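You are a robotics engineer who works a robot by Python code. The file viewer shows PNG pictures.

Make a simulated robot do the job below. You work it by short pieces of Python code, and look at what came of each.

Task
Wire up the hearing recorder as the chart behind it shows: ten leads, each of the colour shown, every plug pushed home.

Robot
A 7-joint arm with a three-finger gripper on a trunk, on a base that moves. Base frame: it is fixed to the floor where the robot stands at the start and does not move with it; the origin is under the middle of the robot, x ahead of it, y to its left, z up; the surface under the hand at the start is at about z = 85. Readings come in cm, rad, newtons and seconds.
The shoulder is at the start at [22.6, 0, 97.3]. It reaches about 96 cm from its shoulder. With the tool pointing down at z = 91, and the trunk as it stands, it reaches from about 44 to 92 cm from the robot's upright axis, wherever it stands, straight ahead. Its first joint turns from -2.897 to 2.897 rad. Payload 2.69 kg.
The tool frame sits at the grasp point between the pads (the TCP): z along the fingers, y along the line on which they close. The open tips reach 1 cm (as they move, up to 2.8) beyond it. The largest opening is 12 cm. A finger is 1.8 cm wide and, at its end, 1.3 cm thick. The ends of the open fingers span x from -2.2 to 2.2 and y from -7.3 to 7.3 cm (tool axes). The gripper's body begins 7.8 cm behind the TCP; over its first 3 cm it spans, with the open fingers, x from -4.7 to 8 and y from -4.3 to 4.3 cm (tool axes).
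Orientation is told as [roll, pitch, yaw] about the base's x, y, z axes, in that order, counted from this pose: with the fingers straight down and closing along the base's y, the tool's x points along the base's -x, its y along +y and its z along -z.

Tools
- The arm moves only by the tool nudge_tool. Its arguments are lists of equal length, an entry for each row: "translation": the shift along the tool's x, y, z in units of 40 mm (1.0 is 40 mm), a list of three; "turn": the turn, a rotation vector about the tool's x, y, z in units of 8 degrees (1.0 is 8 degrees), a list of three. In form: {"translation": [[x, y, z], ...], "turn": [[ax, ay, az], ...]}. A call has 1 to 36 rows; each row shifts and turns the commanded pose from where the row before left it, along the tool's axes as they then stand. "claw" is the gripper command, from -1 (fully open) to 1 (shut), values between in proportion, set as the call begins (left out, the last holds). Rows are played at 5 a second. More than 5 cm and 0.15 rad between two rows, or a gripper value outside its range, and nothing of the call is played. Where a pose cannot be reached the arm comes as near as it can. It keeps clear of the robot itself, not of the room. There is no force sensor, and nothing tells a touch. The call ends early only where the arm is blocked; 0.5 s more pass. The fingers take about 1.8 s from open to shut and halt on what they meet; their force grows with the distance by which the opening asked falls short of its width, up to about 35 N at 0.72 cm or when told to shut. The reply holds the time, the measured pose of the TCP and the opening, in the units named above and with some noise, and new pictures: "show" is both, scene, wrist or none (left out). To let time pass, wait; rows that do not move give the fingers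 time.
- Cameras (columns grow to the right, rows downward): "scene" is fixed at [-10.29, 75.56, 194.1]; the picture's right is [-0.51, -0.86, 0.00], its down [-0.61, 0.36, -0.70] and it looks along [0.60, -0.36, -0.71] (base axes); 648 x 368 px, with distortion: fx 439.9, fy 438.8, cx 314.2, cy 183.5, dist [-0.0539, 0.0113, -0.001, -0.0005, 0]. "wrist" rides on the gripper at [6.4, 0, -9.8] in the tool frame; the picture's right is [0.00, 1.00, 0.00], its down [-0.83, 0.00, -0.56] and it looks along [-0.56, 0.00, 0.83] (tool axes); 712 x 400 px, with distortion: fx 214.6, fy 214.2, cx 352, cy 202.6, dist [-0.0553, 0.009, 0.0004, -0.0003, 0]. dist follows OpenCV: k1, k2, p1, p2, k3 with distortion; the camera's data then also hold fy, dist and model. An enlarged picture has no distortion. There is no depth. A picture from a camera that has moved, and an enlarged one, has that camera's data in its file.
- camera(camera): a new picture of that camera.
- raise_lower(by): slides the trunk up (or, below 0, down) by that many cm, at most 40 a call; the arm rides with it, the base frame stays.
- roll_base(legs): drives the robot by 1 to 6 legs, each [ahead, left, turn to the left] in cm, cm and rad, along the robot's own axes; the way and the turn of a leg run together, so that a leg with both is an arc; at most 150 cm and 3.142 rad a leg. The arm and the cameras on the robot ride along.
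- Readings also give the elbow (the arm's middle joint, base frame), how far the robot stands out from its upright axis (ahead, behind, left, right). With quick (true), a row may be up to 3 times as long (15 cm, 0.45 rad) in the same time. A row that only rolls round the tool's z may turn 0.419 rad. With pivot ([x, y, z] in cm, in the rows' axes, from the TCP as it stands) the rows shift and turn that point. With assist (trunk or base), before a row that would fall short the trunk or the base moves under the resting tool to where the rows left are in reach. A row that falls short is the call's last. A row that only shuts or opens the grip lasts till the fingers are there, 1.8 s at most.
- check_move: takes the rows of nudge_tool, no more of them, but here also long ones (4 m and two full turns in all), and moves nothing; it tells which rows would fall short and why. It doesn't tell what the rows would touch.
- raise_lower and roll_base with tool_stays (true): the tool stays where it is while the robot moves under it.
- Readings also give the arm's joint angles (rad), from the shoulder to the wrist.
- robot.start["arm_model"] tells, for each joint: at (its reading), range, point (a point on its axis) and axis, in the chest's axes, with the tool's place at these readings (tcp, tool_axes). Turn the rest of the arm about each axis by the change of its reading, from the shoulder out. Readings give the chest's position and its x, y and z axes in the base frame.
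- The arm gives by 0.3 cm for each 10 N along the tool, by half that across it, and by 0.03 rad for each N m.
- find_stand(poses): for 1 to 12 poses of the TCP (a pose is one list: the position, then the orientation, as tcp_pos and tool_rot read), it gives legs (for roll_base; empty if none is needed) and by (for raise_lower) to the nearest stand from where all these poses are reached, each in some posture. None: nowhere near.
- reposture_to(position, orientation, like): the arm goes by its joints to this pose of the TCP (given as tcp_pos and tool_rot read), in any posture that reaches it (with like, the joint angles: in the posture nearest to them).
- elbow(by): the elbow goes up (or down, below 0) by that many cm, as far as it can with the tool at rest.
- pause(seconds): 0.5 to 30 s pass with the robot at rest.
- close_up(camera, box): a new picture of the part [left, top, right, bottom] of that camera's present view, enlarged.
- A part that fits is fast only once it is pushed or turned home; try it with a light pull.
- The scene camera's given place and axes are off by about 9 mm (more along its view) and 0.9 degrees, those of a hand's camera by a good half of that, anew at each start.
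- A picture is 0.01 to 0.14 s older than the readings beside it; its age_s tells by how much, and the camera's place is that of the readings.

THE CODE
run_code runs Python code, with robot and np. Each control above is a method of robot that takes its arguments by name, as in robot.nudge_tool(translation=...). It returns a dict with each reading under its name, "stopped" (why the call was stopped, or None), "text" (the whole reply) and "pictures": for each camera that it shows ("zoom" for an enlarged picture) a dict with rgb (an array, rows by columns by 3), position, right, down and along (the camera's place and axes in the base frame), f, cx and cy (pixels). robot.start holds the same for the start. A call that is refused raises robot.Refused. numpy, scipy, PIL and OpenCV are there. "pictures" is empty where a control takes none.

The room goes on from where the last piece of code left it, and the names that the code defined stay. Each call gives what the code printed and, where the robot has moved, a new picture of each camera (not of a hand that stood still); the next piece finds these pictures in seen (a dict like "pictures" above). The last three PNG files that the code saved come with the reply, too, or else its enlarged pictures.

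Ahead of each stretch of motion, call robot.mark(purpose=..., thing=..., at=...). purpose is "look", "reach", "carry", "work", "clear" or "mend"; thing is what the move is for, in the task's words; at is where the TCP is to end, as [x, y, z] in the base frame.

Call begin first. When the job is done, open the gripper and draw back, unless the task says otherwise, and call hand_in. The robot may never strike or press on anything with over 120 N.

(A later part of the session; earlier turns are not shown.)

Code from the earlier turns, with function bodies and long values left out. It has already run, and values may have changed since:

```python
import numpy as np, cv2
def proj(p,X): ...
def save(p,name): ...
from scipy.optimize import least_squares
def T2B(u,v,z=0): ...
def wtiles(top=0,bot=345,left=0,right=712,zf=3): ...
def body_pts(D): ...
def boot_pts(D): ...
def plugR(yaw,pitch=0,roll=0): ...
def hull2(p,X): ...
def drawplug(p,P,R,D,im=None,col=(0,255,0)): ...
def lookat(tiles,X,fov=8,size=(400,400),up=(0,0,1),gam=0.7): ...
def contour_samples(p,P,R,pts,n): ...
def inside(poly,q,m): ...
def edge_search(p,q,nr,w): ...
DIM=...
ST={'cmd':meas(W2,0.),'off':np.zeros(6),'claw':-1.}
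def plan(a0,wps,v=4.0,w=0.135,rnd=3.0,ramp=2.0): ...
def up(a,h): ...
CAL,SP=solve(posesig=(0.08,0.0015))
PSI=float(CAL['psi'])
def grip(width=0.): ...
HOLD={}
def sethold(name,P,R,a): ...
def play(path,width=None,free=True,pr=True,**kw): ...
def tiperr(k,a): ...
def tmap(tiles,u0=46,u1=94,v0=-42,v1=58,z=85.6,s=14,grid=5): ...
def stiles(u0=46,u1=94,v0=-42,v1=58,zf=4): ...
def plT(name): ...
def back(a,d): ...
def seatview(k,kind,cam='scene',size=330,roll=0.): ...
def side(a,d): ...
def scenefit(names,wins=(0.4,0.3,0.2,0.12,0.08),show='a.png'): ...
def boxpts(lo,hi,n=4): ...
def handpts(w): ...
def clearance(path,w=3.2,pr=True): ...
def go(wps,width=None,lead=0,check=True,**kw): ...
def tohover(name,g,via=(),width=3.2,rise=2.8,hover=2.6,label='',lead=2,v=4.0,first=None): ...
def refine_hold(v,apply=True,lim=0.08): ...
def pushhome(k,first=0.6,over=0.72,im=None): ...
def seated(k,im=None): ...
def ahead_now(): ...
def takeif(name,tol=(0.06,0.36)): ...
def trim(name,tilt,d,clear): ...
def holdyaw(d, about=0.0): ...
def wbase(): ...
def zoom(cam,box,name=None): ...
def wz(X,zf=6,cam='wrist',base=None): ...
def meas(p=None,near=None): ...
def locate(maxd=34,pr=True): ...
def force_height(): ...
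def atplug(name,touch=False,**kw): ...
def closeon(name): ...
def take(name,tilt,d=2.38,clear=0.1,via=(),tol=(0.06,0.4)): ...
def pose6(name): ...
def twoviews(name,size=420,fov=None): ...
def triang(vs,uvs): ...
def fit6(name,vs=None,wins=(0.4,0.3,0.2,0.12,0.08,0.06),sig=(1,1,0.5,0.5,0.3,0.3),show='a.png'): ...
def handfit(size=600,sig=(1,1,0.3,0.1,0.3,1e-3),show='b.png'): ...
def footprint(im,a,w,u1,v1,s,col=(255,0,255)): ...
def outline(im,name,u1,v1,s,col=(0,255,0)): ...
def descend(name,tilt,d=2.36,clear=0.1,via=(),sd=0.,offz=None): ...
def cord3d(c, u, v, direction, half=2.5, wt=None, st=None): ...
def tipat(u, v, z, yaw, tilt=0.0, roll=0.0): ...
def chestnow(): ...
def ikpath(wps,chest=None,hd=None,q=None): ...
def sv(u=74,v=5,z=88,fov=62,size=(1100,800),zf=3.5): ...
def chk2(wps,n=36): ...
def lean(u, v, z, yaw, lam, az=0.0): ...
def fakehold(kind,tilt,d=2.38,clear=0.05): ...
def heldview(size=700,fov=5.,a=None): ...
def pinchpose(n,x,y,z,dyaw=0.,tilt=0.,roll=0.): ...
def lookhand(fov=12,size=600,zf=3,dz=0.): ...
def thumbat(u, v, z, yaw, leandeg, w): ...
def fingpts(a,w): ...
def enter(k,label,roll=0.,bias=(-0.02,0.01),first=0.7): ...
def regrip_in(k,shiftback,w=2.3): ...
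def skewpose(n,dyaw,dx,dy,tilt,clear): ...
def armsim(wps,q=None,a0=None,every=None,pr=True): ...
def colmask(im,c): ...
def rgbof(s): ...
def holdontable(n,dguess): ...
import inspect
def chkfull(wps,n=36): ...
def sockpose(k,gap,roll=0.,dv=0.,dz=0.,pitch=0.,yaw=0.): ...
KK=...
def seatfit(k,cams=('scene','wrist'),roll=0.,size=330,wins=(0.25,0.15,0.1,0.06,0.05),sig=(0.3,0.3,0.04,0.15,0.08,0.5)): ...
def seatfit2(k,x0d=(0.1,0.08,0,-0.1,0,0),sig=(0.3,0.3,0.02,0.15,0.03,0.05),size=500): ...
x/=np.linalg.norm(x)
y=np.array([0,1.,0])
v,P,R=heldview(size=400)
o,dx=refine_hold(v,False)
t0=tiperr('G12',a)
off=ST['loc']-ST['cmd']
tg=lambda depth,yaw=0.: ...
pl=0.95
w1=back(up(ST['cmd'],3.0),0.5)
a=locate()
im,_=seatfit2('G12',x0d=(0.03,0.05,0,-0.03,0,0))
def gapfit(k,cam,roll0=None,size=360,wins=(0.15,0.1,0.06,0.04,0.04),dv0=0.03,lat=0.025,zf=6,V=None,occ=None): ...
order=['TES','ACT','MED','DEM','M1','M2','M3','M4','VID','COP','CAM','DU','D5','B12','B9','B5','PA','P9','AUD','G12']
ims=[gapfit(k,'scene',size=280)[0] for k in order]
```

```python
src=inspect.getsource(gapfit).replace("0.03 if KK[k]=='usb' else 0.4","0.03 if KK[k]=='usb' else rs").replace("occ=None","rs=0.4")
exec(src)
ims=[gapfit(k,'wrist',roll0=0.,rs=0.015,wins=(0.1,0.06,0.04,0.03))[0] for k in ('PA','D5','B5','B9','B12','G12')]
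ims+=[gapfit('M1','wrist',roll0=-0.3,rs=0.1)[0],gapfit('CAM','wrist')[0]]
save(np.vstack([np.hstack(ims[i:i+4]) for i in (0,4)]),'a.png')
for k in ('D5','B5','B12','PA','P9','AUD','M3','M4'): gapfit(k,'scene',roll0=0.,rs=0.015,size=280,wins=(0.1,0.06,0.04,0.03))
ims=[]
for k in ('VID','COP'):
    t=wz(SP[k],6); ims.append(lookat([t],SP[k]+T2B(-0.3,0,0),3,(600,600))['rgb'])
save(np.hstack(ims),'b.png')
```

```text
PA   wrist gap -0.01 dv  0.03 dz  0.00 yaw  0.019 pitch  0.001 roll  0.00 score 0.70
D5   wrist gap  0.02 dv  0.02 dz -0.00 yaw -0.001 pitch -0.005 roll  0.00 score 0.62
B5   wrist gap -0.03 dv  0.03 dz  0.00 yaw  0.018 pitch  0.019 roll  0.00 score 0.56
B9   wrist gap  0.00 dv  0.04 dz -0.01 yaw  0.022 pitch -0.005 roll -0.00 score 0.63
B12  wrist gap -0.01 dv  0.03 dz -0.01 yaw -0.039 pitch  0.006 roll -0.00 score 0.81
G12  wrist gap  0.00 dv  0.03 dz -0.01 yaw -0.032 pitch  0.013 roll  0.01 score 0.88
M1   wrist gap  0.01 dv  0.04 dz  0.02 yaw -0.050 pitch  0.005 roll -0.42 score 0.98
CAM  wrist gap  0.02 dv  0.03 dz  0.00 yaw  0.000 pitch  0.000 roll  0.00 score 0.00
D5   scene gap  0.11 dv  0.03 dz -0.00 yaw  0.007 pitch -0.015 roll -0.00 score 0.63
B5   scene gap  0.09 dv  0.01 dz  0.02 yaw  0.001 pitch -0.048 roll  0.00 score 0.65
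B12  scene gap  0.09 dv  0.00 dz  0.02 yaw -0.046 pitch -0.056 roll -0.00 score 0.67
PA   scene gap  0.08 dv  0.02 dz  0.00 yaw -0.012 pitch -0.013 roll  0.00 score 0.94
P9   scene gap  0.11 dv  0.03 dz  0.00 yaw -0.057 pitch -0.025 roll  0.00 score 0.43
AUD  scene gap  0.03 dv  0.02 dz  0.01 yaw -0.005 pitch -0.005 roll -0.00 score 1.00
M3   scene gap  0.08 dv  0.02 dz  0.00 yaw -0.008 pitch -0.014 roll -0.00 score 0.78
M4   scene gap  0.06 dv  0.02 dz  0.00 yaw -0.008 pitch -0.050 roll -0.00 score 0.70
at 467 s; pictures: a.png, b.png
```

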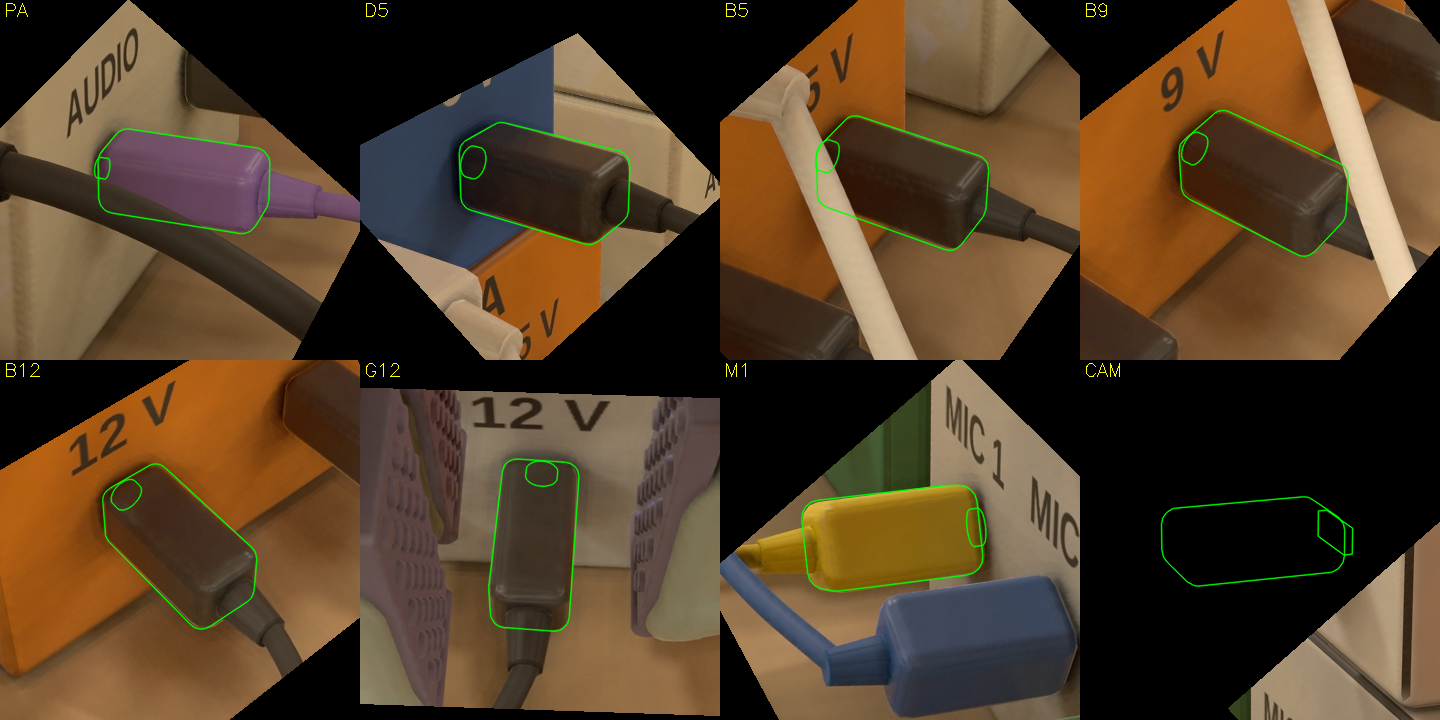

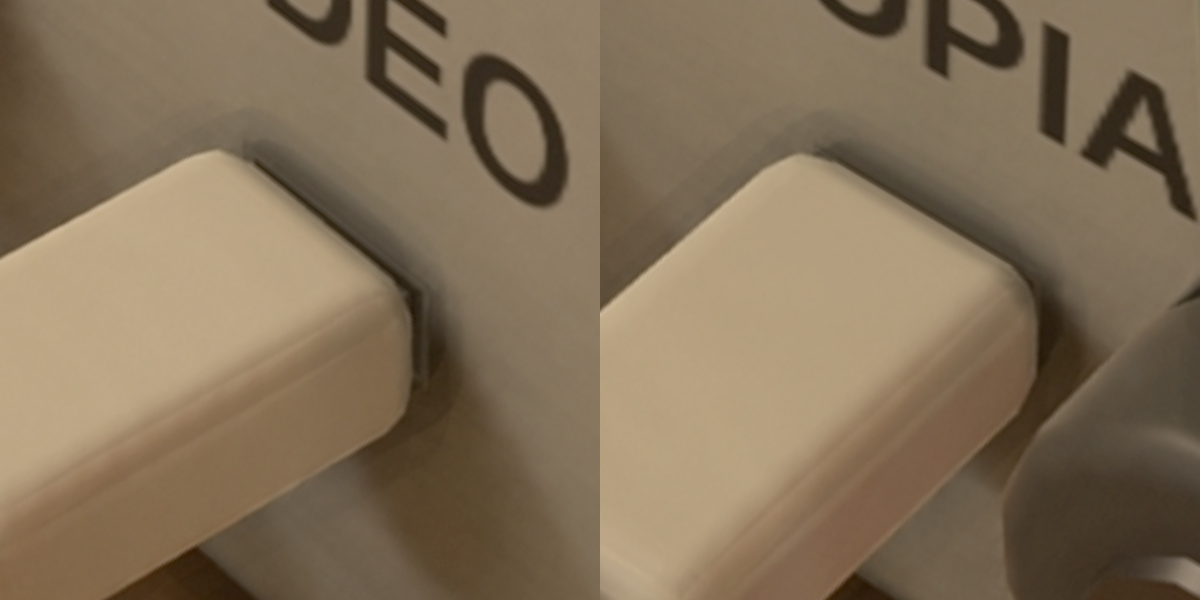

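```python
h=tipat(88.95,8.36,90.2,-1,3,0)
robot.mark(purpose='mend',thing='white plug in GRABADOR VIDEO',at=h[:3].tolist())
ST['off']=np.r_[0.05,0.15,-0.15,0,0,0]
go([tipat(88.5,2.5,90.9,-0.5,3,0),h],width=2.72,v=2.5,ramp=1.8)
a=locate()
ims=[gapfit(k,'wrist',roll0=r,rs=s)[0] for k,r,s in (('VID',0,0.02),('CAM',0,0.02),('M1',-0.4,0.1),('M2',0.5,0.1),('M3',0,0.1),('DEM',0,0.1),('AUD',0,0.05),('G12',0,0.015))]
save(np.vstack([np.hstack(ims[i:i+4]) for i in (0,4)]),'a.png')
im=tmap(wtiles(),82,92,3,14,z=88.1,s=70,grid=1); footprint(im,tipat(89.05,8.36,87.6,-1,3,0),2.72,92,14,70); save(im,'b.png')
```

```text
clear [(('fing', 'rec'), 0.39, 6), (('fing', 'bat'), 4.32, 0), (('palm', 'disc'), 5.43, 0)]
t 469.2 rows 7 w 2.69 err [ 0.209 -0.018 -0.153  0.005  0.005  0.001] q [ 0.59  1.95 -1.52  1.38  1.9  -1.65  0.84] elb [ 63.   0. 111.]
loc n=12 rms 0.003 d [-0.14  0.14 -0.02] sd [0.02 0.01 0.02] | T [88.77  8.28 92.97] -cmd [ 0.037  0.063 -0.179  0.003  0.004  0.001]
VID  wrist gap  0.06 dv  0.05 dz -0.00 yaw -0.024 pitch  0.007 roll -0.01 score 1.00
CAM  wrist gap  0.04 dv  0.05 dz  0.02 yaw  0.000 pitch  0.031 roll -0.01 score 0.93
M1   wrist gap  0.01 dv  0.05 dz  0.01 yaw -0.018 pitch -0.002 roll -0.42 score 0.89
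M2   wrist gap -0.00 dv  0.05 dz  0.02 yaw -0.011 pitch -0.007 roll  0.46 score 1.00
M3   wrist gap -0.02 dv  0.03 dz -0.00 yaw -0.000 pitch  0.006 roll  0.12 score 0.93
DEM  wrist gap -0.00 dv  0.05 dz  0.03 yaw -0.007 pitch -0.014 roll -0.02 score 0.82
AUD  wrist gap -0.00 dv  0.03 dz -0.00 yaw -0.002 pitch  0.015 roll -0.03 score 0.92
G12  wrist gap  0.02 dv  0.03 dz -0.01 yaw  0.007 pitch -0.003 roll -0.00 score 0.43
at 469 s; pictures: scene, wrist, a.png, b.png
```

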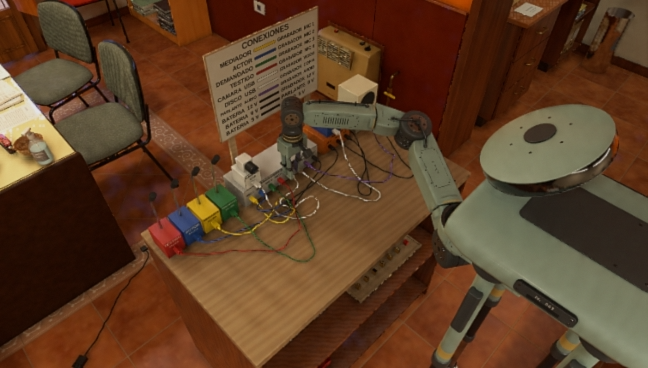

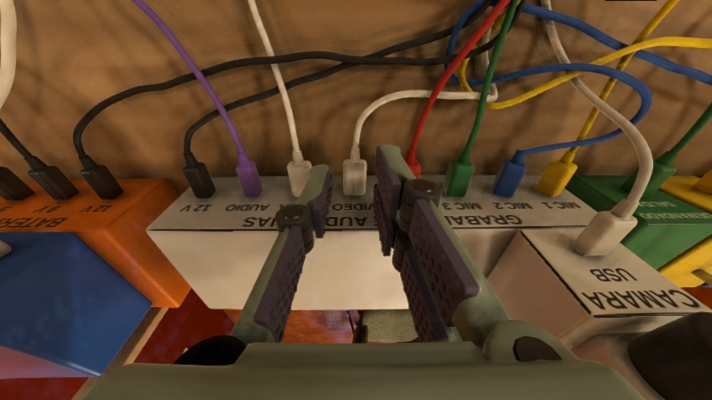

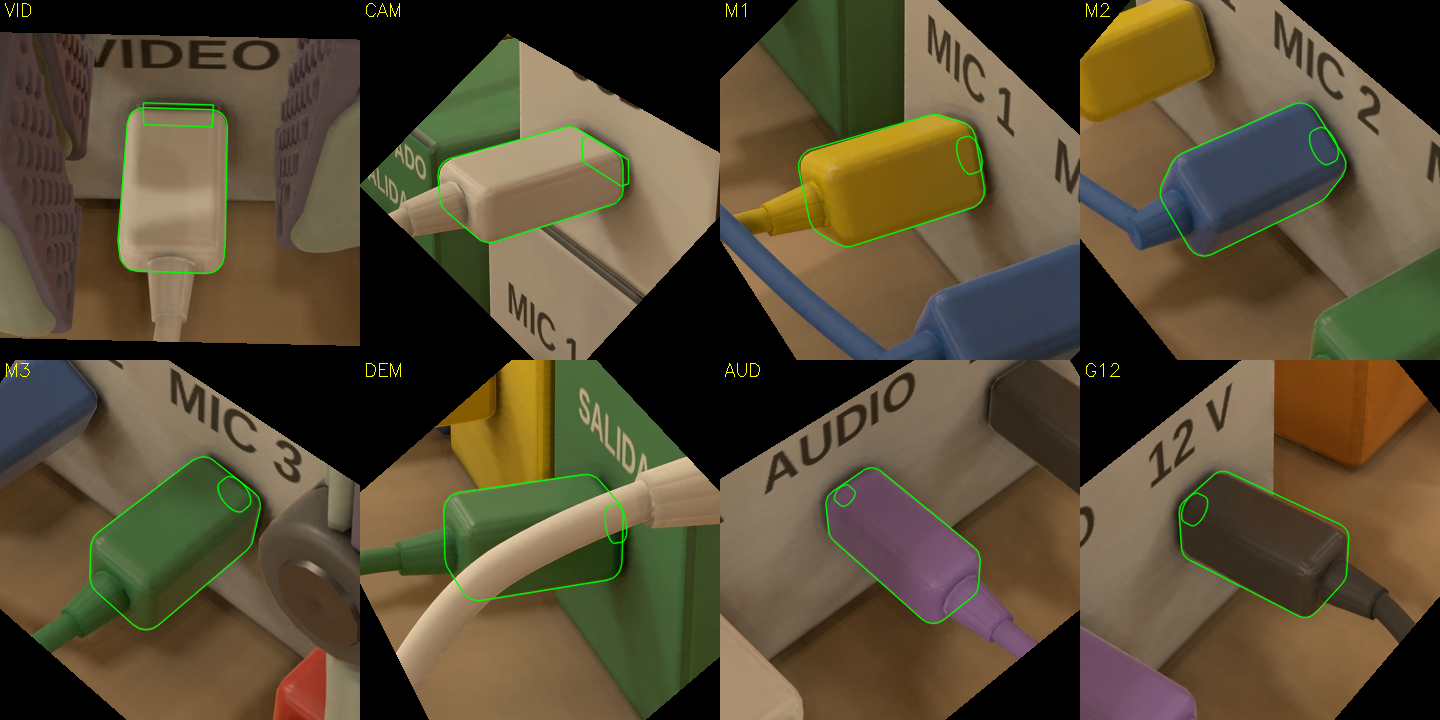

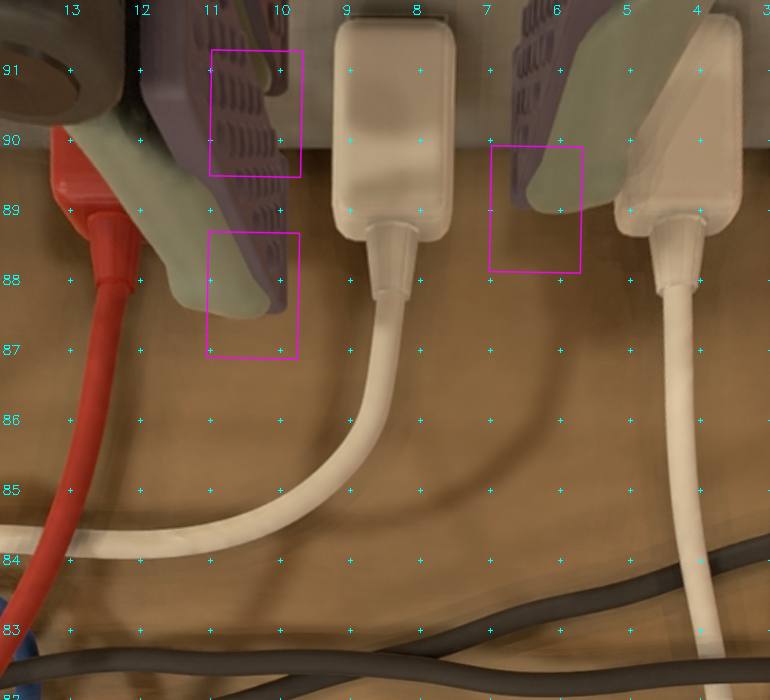

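```python
g=tipat(89.05,8.42,87.6,-1,3,0)
o=(ST['loc']-ST['cmd']); ST['off']=np.r_[o[:2],0.5*o[2],0,0,0]
robot.mark(purpose='mend',thing='white plug in GRABADOR VIDEO',at=g[:3].tolist())
go([g],v=0.9,ramp=1.3)
a=locate()
P=SP['VID']+T2B(-0.06,0.05,0); R=plugR(PSI-0.022,0.015); ST['pl']=(P,R)
sethold('W1a',P,R,a); ah=ahead_now()[0]; print(ah)
if 0.1<ah<0.45 and abs(HOLD['p'][1])<0.2:
    grip(0.); a=locate(); sethold('W1a',P,R,a)
    HOLD['p'][1]=-0.02; x=HOLD['R'][:,0].copy(); x[1]=0; x/=np.linalg.norm(x); y=np.array([0,1.,0]); HOLD['R']=np.c_[x,y,np.cross(x,y)]
    v,P,R=heldview(size=400); o,dx=refine_hold(v,False); HOLD['dx0']=dx; t0=tiperr('VID',a); print(t0); im=v['rgb']
    off=ST['loc']-ST['cmd']
    tg=lambda depth,yaw=0.:sockpose('VID',-depth,0.,dv=0.03,dz=0.0,yaw=yaw)-off
    ST['tg']=tg; pl=HOLD['D']['pl']
    play([tg(pl+0.05),tg(pl+0.4),tg(pl+0.75),tg(pl+0.75),tg(pl+0.75),tg(pl+0.25),tg(pl-0.12)])
    seated('VID',im)
```

```text
clear [(('fing', 'rec'), 0.29, 4), (('palm', 'rec'), 6.54, 4), (('palm', 'cam'), 6.56, 4)]
t 470.6 rows 5 w 2.69 err [-0.047  0.003 -0.233  0.003  0.005  0.003] q [ 0.59  1.93 -1.55  1.42  1.88 -1.61  0.85] elb [ 64.   0. 110.]
loc n=10 rms 0.002 d [-0.01  0.05  0.  ] sd [0.02 0.01 0.02] | T [88.79  8.42 90.25] -cmd [-0.072  0.036 -0.234  0.002  0.004  0.001]
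hold [-2.599 -0.04   2.299] ypr [-0.007  0.042 -0.002]
0.37962609839758793
t 471.5 width 1.72 None
loc n=8 rms 0.001 d [-0.01  0.04  0.  ] sd [0.02 0.02 0.02] | T [88.8   8.41 90.24] -cmd [-0.059  0.028 -0.243  0.003  0.004  0.002]
hold [-2.588 -0.03   2.289] ypr [-0.007  0.042 -0.002]
pin dy [np.float64(-0.182)] body front dx -0.006
[0.79  0.047 0.013]
t 473.3 rows 7 w 1.72 err [ 0.216 -0.088 -0.189  0.006 -0.     0.006] q [ 0.58  1.92 -1.54  1.4   1.88 -1.63  0.82] elb [ 64.  -0. 109.]
loc n=8 rms 0.002 d [-0.12  0.19 -0.03] sd [0.02 0.02 0.02] | T [88.89  8.35 90.31] -cmd [ 0.051  0.063 -0.221  0.007 -0.     0.005]
pin dy [np.float64(0.192)] body front dx 0.006
tip [0.834 0.057 0.006] gap to face 0.006
at 473 s; pictures: scene, wrist, a.png
```

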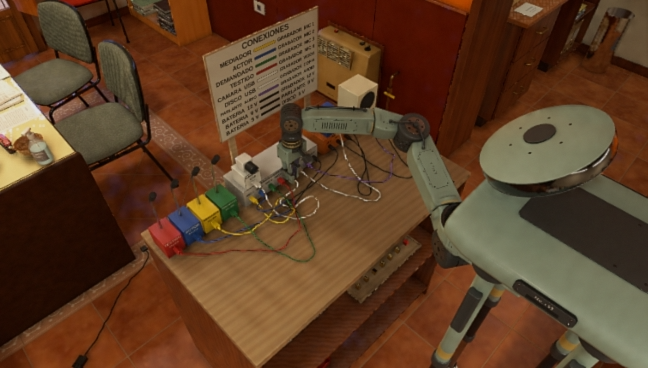

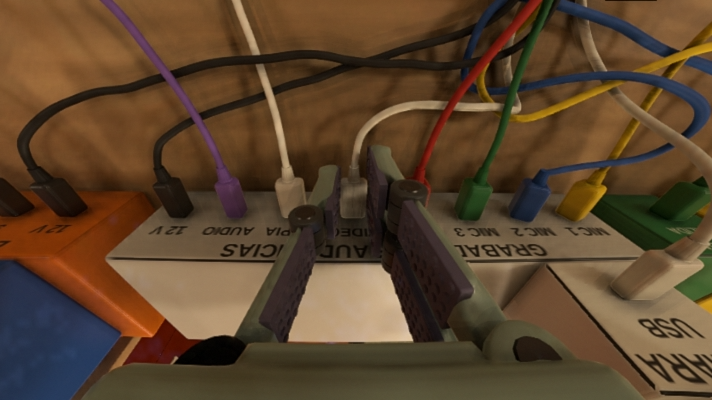

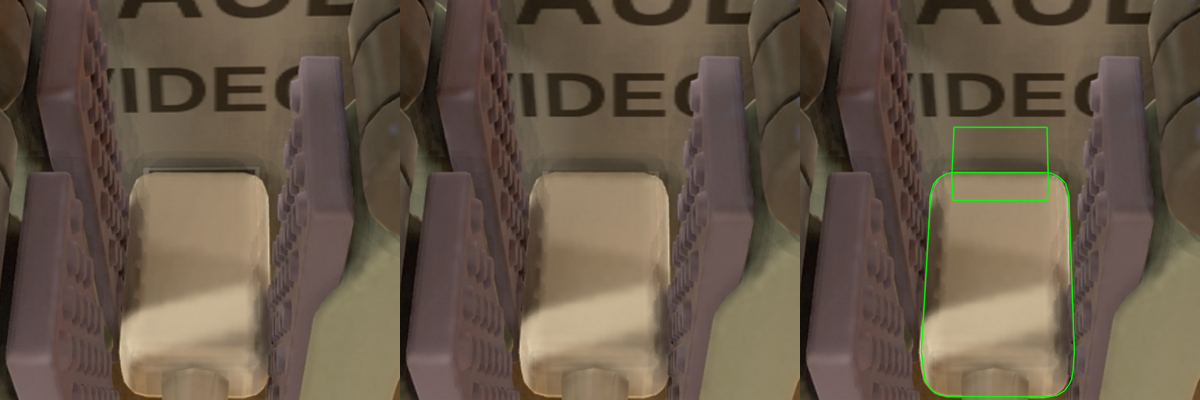

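```python
ims=[]
t=wz(SP['CAM'],6); ims.append(lookat([t],SP['CAM']+T2B(-0.3,0,0),3,(600,600))['rgb'])
ims.append(cv2.resize(gapfit('CAM','wrist',zf=4)[0],(600,600)))
save(np.hstack(ims),'a.png')
for k,r,s in (('M1',-0.42,0.05),('M2',0.48,0.05),('M3',0.05,0.05),('AUD',0,0.05),('G12',0,0.015),('B12',0,0.015)): gapfit(k,'wrist',roll0=r,rs=s,zf=5)
for i in range(2): gapfit('CAM','scene')
```

```text
CAM  wrist gap  0.03 dv  0.04 dz  0.02 yaw -0.005 pitch  0.033 roll -0.02 score 0.89
M1   wrist gap  0.01 dv  0.05 dz  0.02 yaw -0.029 pitch  0.002 roll -0.42 score 0.95
M2   wrist gap  0.00 dv  0.06 dz  0.02 yaw -0.006 pitch -0.011 roll  0.47 score 1.00
M3   wrist gap -0.00 dv  0.04 dz -0.00 yaw -0.001 pitch  0.002 roll  0.09 score 0.82
AUD  wrist gap  0.00 dv  0.02 dz -0.00 yaw  0.001 pitch  0.015 roll -0.04 score 0.90
G12  wrist gap  0.06 dv  0.02 dz -0.00 yaw -0.012 pitch -0.032 roll  0.00 score 0.48
B12  wrist gap -0.02 dv  0.02 dz  0.01 yaw  0.019 pitch  0.018 roll  0.00 score 0.68
CAM  scene gap  0.03 dv  0.03 dz -0.00 yaw -0.014 pitch -0.006 roll -0.00 score 0.58
CAM  scene gap  0.03 dv  0.03 dz -0.00 yaw -0.014 pitch -0.006 roll  0.00 score 0.59
at 473 s; pictures: a.png
```

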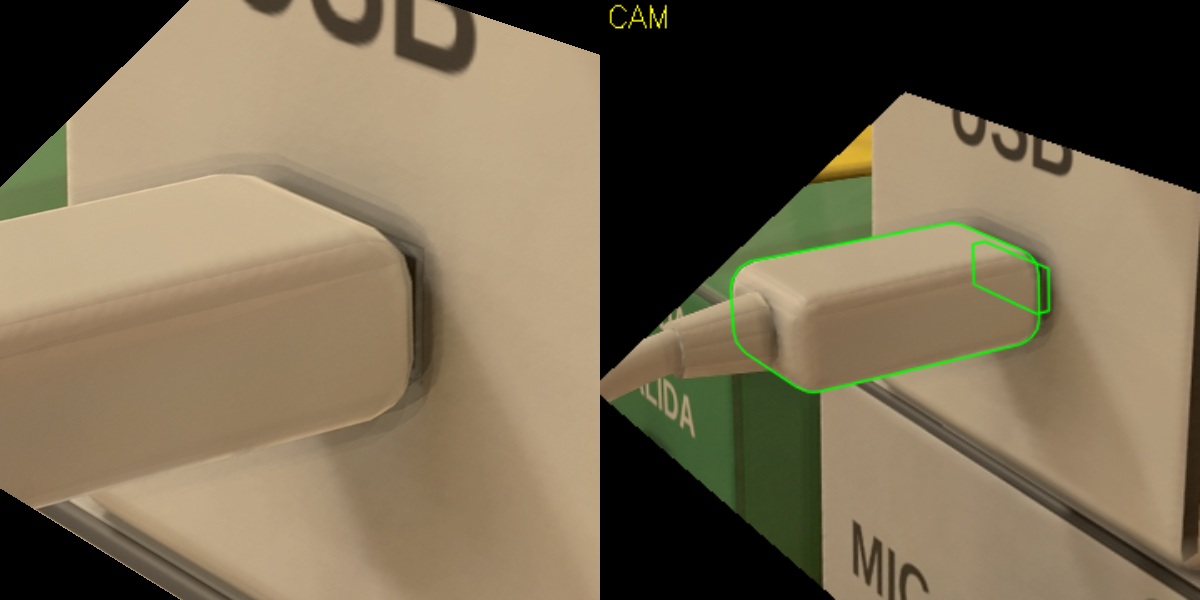

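```python
ST['off']=np.zeros(6)
w1=back(up(ST['cmd'],3.0),0.5); w2=tipat(85.5,5,93.5,0,5,0)
robot.mark(purpose='clear',thing='white plug in GRABADOR VIDEO',at=w2[:3].tolist())
go([w1,w2],width=2.72,lead=2,v=[2.0,2.5],ramp=1.8)
a=locate()
ims=[gapfit(k,'wrist',roll0=r,rs=s)[0] for k,r,s in (('VID',0,0.02),('CAM',0,0.02),('M4',-0.05,0.1),('M3',0.05,0.05),('AUD',0,0.05),('G12',0,0.015),('B12',0,0.015),('DU',0,0.02))]
save(np.vstack([np.hstack(ims[i:i+4]) for i in (0,4)]),'a.png')
ims=[seatview(k,KK[k],cam='wrist',size=400) for k in ('G12','VID')]
save(np.hstack(ims),'b.png')
```

```text
clear [(('fing', 'rec'), 0.53, 0), (('palm', 'cam'), 6.71, 0), (('palm', 'rec'), 7.12, 0)]
t 475.5 rows 8 w 2.67 err [ 0.002 -0.127 -0.294  0.004  0.003  0.004] q [ 0.74  1.97 -1.39  1.54  1.9  -1.68  0.85] elb [ 61.  -5. 112.]
loc n=13 rms 0.002 d [-0.01  0.03  0.12] sd [0.02 0.01 0.02] | T [85.21  4.91 96.1 ] -cmd [-0.027 -0.096 -0.186  0.004  0.001  0.006]
VID  wrist gap -0.02 dv  0.03 dz  0.00 yaw  0.019 pitch  0.001 roll  0.00 score 0.28
CAM  wrist gap  0.04 dv  0.05 dz  0.02 yaw  0.003 pitch  0.026 roll -0.01 score 0.86
M4   wrist gap -0.06 dv  0.03 dz  0.00 yaw -0.020 pitch -0.000 roll -0.01 score 0.31
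M3   wrist gap -0.00 dv  0.03 dz -0.01 yaw  0.004 pitch  0.000 roll  0.09 score 0.82
AUD  wrist gap  0.01 dv  0.04 dz -0.00 yaw -0.014 pitch  0.007 roll -0.01 score 0.50
G12  wrist gap  0.04 dv  0.02 dz -0.00 yaw -0.019 pitch -0.024 roll -0.00 score 0.69
B12  wrist gap  0.01 dv  0.02 dz  0.00 yaw -0.046 pitch -0.006 roll  0.00 score 0.77
DU   wrist gap -0.04 dv  0.02 dz  0.02 yaw  0.000 pitch -0.001 roll -0.00 score 0.94
at 476 s; pictures: scene, wrist, a.png, b.png
```

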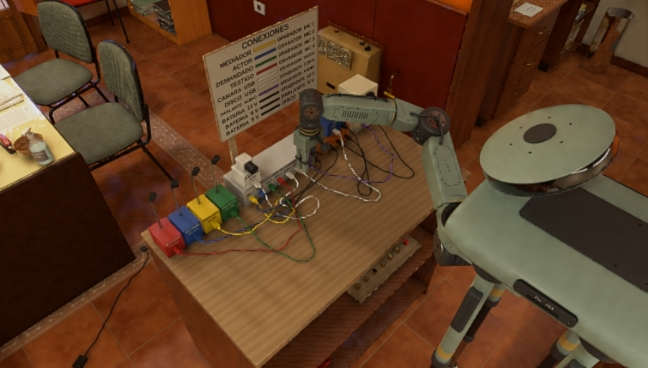

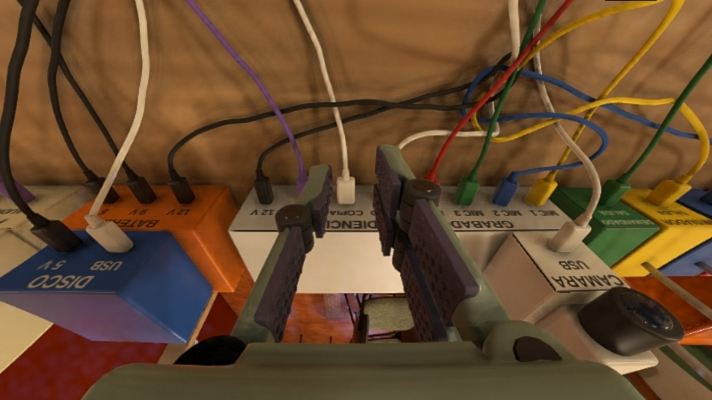

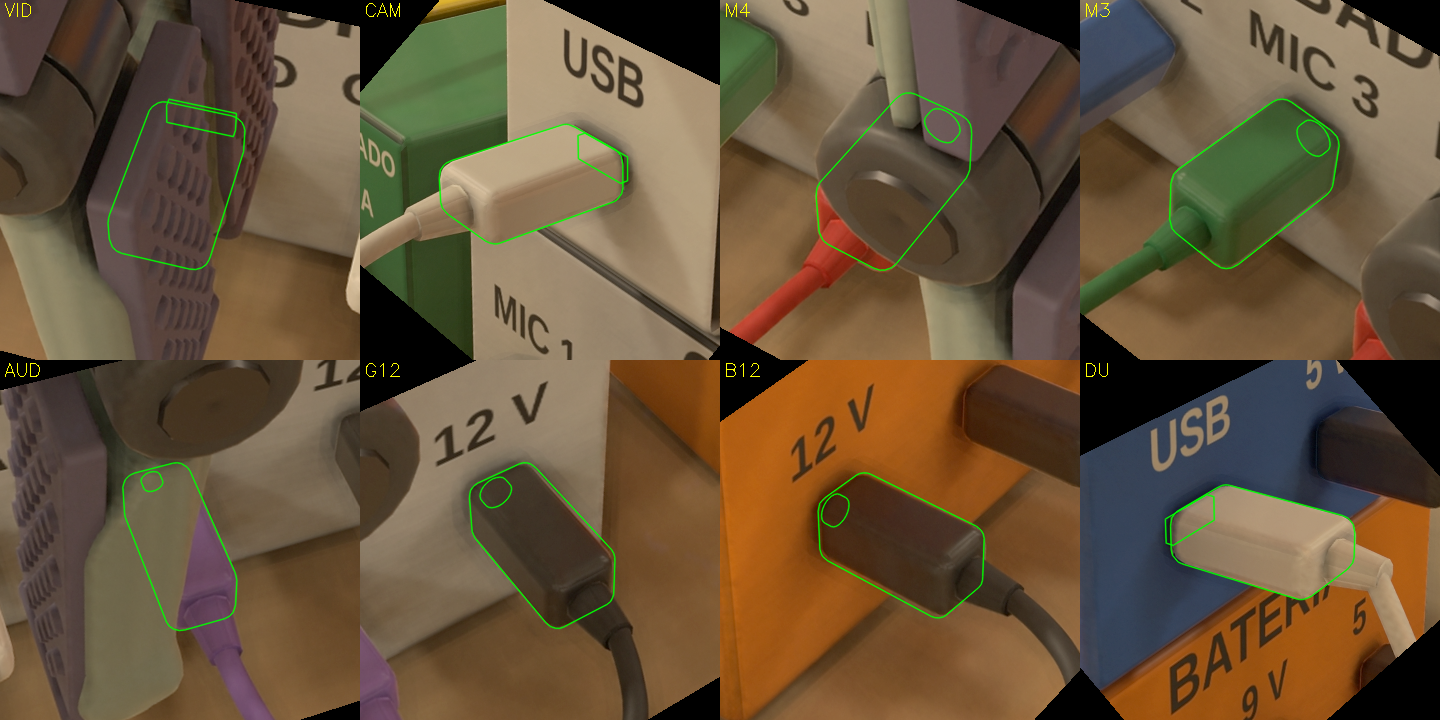

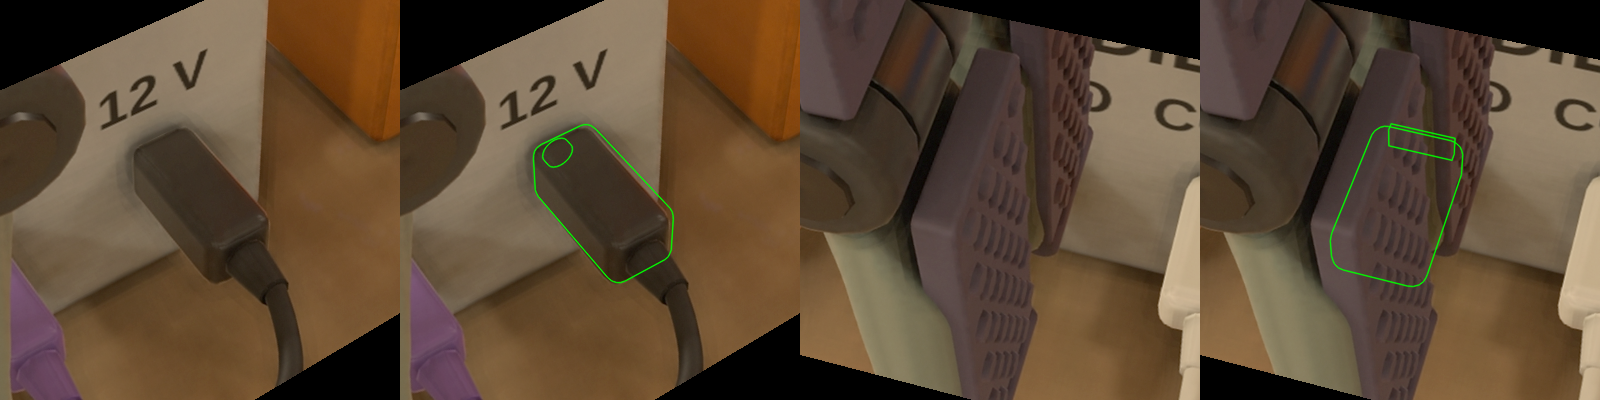

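```python
ims=[]
for k in ('CAM','DU'):
    t=wz(SP[k],6); im=lookat([t],SP[k]+T2B(-0.3,0,0),3,(600,600))['rgb']; im=(255*(im/255.)**(1 if k=='CAM' else 0.6)).astype(np.uint8); ims.append(im if k=='CAM' else im[:,::-1])
save(np.hstack(ims),'a.png')
for k in ('MED','DEM','COP','B9','B5','D5'): gapfit(k,'wrist',roll0=0.,rs=0.03)
gapfit('VID','scene'); gapfit('COP','scene');
```

```text
MED  wrist gap  0.03 dv  0.04 dz  0.02 yaw -0.013 pitch -0.008 roll -0.02 score 0.86
DEM  wrist gap -0.00 dv  0.04 dz  0.01 yaw -0.033 pitch -0.012 roll  0.00 score 0.64
COP  wrist gap -0.01 dv  0.05 dz  0.00 yaw  0.001 pitch -0.001 roll -0.00 score 1.00
B9   wrist gap -0.02 dv  0.02 dz  0.01 yaw  0.019 pitch  0.016 roll  0.01 score 0.77
B5   wrist gap -0.01 dv  0.02 dz  0.01 yaw  0.001 pitch  0.005 roll  0.01 score 0.73
D5   wrist gap  0.04 dv  0.02 dz  0.01 yaw -0.000 pitch  0.010 roll  0.03 score 0.73
VID  scene gap -0.02 dv  0.03 dz  0.00 yaw -0.000 pitch  0.020 roll -0.00 score 0.93
COP  scene gap -0.01 dv  0.01 dz  0.01 yaw  0.001 pitch  0.014 roll  0.00 score 0.62
at 476 s; pictures: a.png
```

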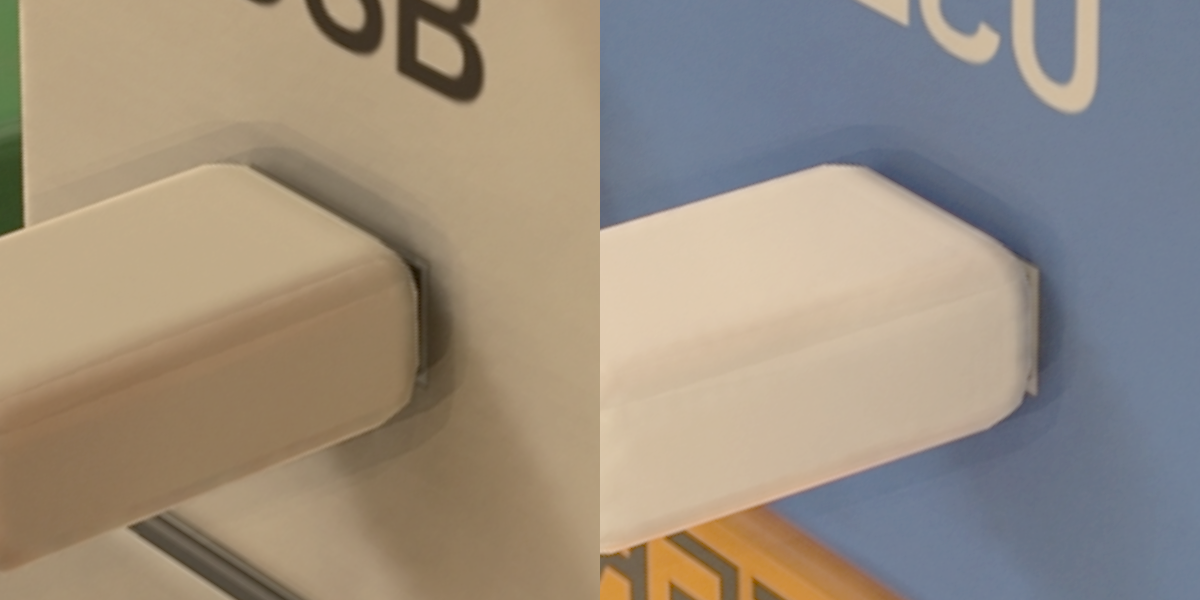

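```python
w=tipat(64,-8,108,0,8,0)
via=[tipat(80,3,100,0,6,0)]
robot.mark(purpose='clear',thing='hearing recorder',at=w[:3].tolist())
print(chk2(via+[w]))
go(via+[w],width=12,v=3.5,ramp=1.8,check=False) if clearance(plan(ST['cmd'],via+[w],v=3.5,ramp=1.8),12)>1.0 else print('too close')
print(ST['last']['width'])
im=tmap(stiles(56,96,-42,58,zf=4),56,96,-42,58,s=16,grid=10,z=87.3); save(im,'a.png')
save(zoom('scene',[195,0,335,140])['rgb'],'b.png')
```

```text
every row is in reach
clear [(('fing', 'rec'), 4.96, 0), (('fing', 'cam'), 8.08, 0), (('fing', 'lens'), 8.8, 0)]
t 478.1 rows 11 w 12.00 err [ 0.276 -0.129 -0.172  0.009  0.005  0.003] q [ 1.36  1.98 -0.76  1.91  2.2  -1.99  0.86] elb [ 47. -19. 114.]
12.0
at 478 s; pictures: scene, wrist, a.png, b.png
```

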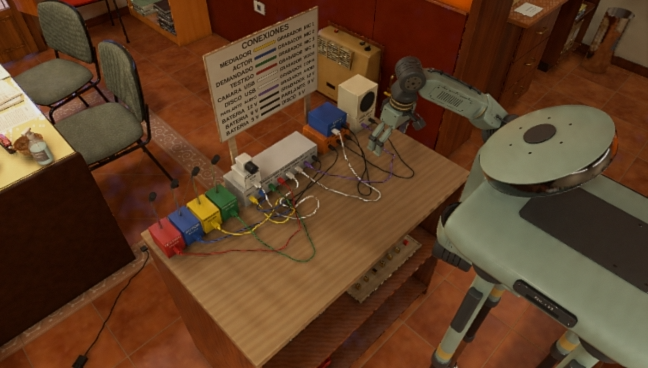

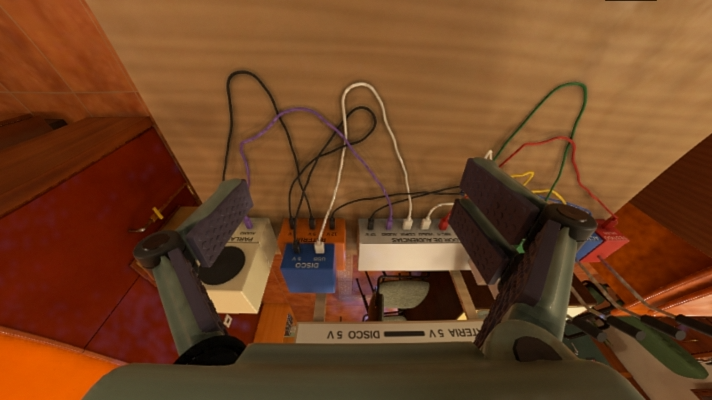

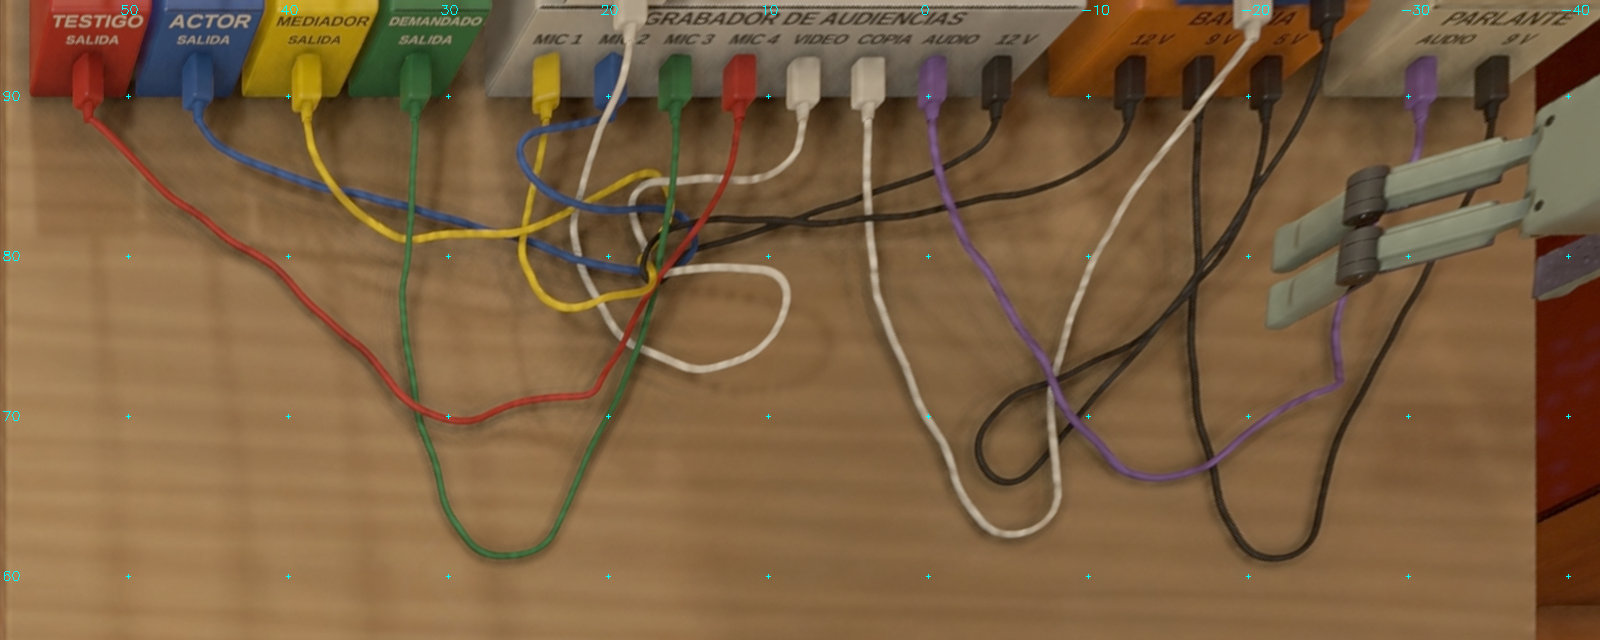

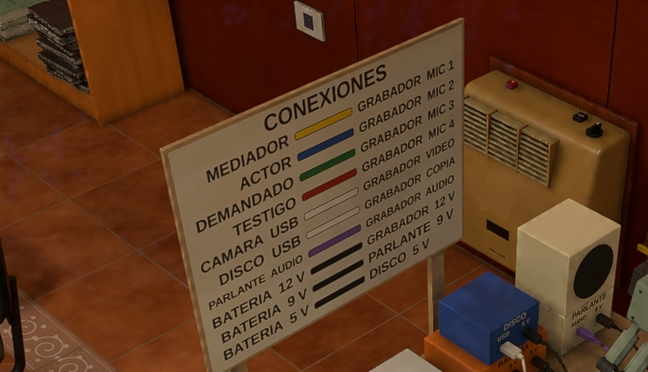

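```python
def snap(k):
    t=wz(SP[k]+T2B(-1.5,0,0),6,cam='scene'); return lookat([t],SP[k]+T2B(-1.3,0,0),7,(330,330))['rgb']
b4=[snap(k) for k in ('G12','VID','B12')]
robot.pause(seconds=10)
af=[snap(k) for k in ('G12','VID','B12')]
save(np.vstack([np.hstack(b4),np.hstack(af)]),'a.png')
ims=[seatview(k,KK[k],cam='scene',size=300) for k in ('G12','VID','B12','P9')]
save(np.vstack([np.hstack(ims[:2]),np.hstack(ims[2:])]),'b.png')
for k in ('G12','VID','COP','AUD'): gapfit(k,'scene',roll0=0.,rs=0.015)
```

```text
G12  scene gap  0.09 dv  0.02 dz  0.01 yaw -0.015 pitch -0.055 roll -0.00 score 0.59
VID  scene gap -0.02 dv  0.03 dz  0.00 yaw  0.000 pitch  0.021 roll -0.00 score 0.92
COP  scene gap -0.01 dv  0.02 dz  0.01 yaw  0.012 pitch  0.010 roll -0.00 score 0.97
AUD  scene gap  0.03 dv  0.03 dz  0.00 yaw  0.000 pitch  0.001 roll -0.00 score 0.97
at 488 s; pictures: scene, wrist, a.png, b.png
```

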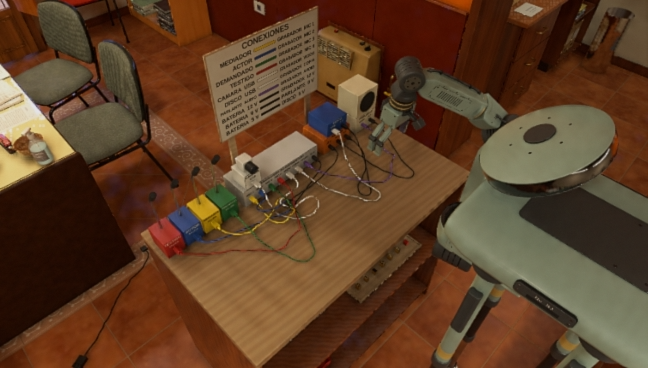

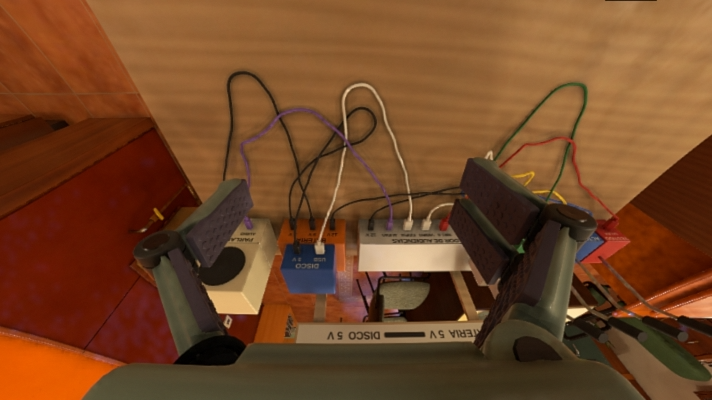

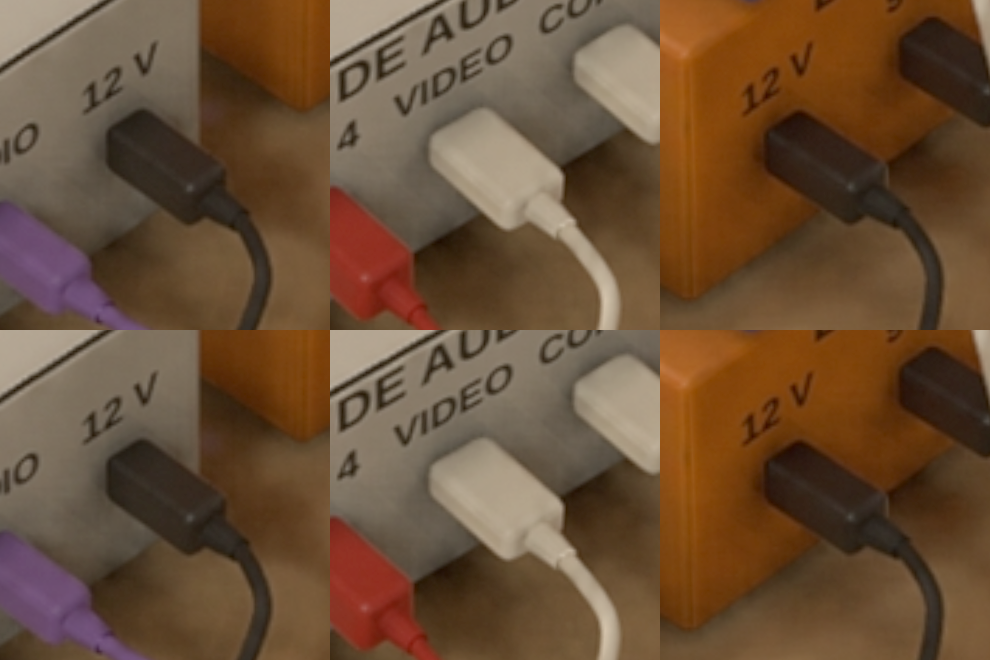

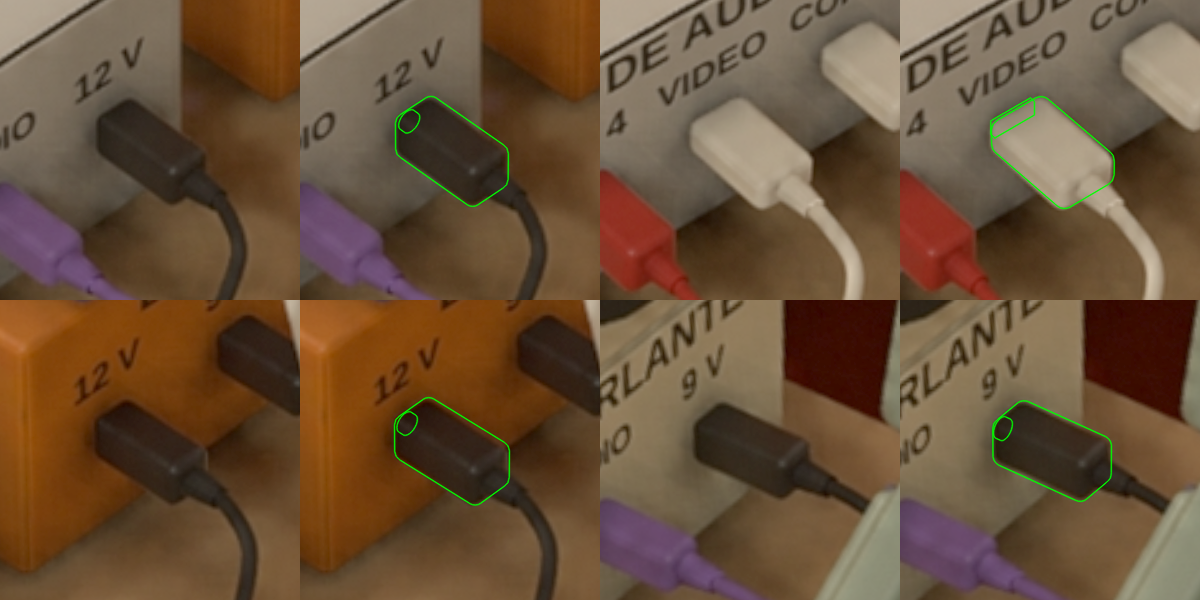

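Request:
hand_in()

```text
Handed in.
```

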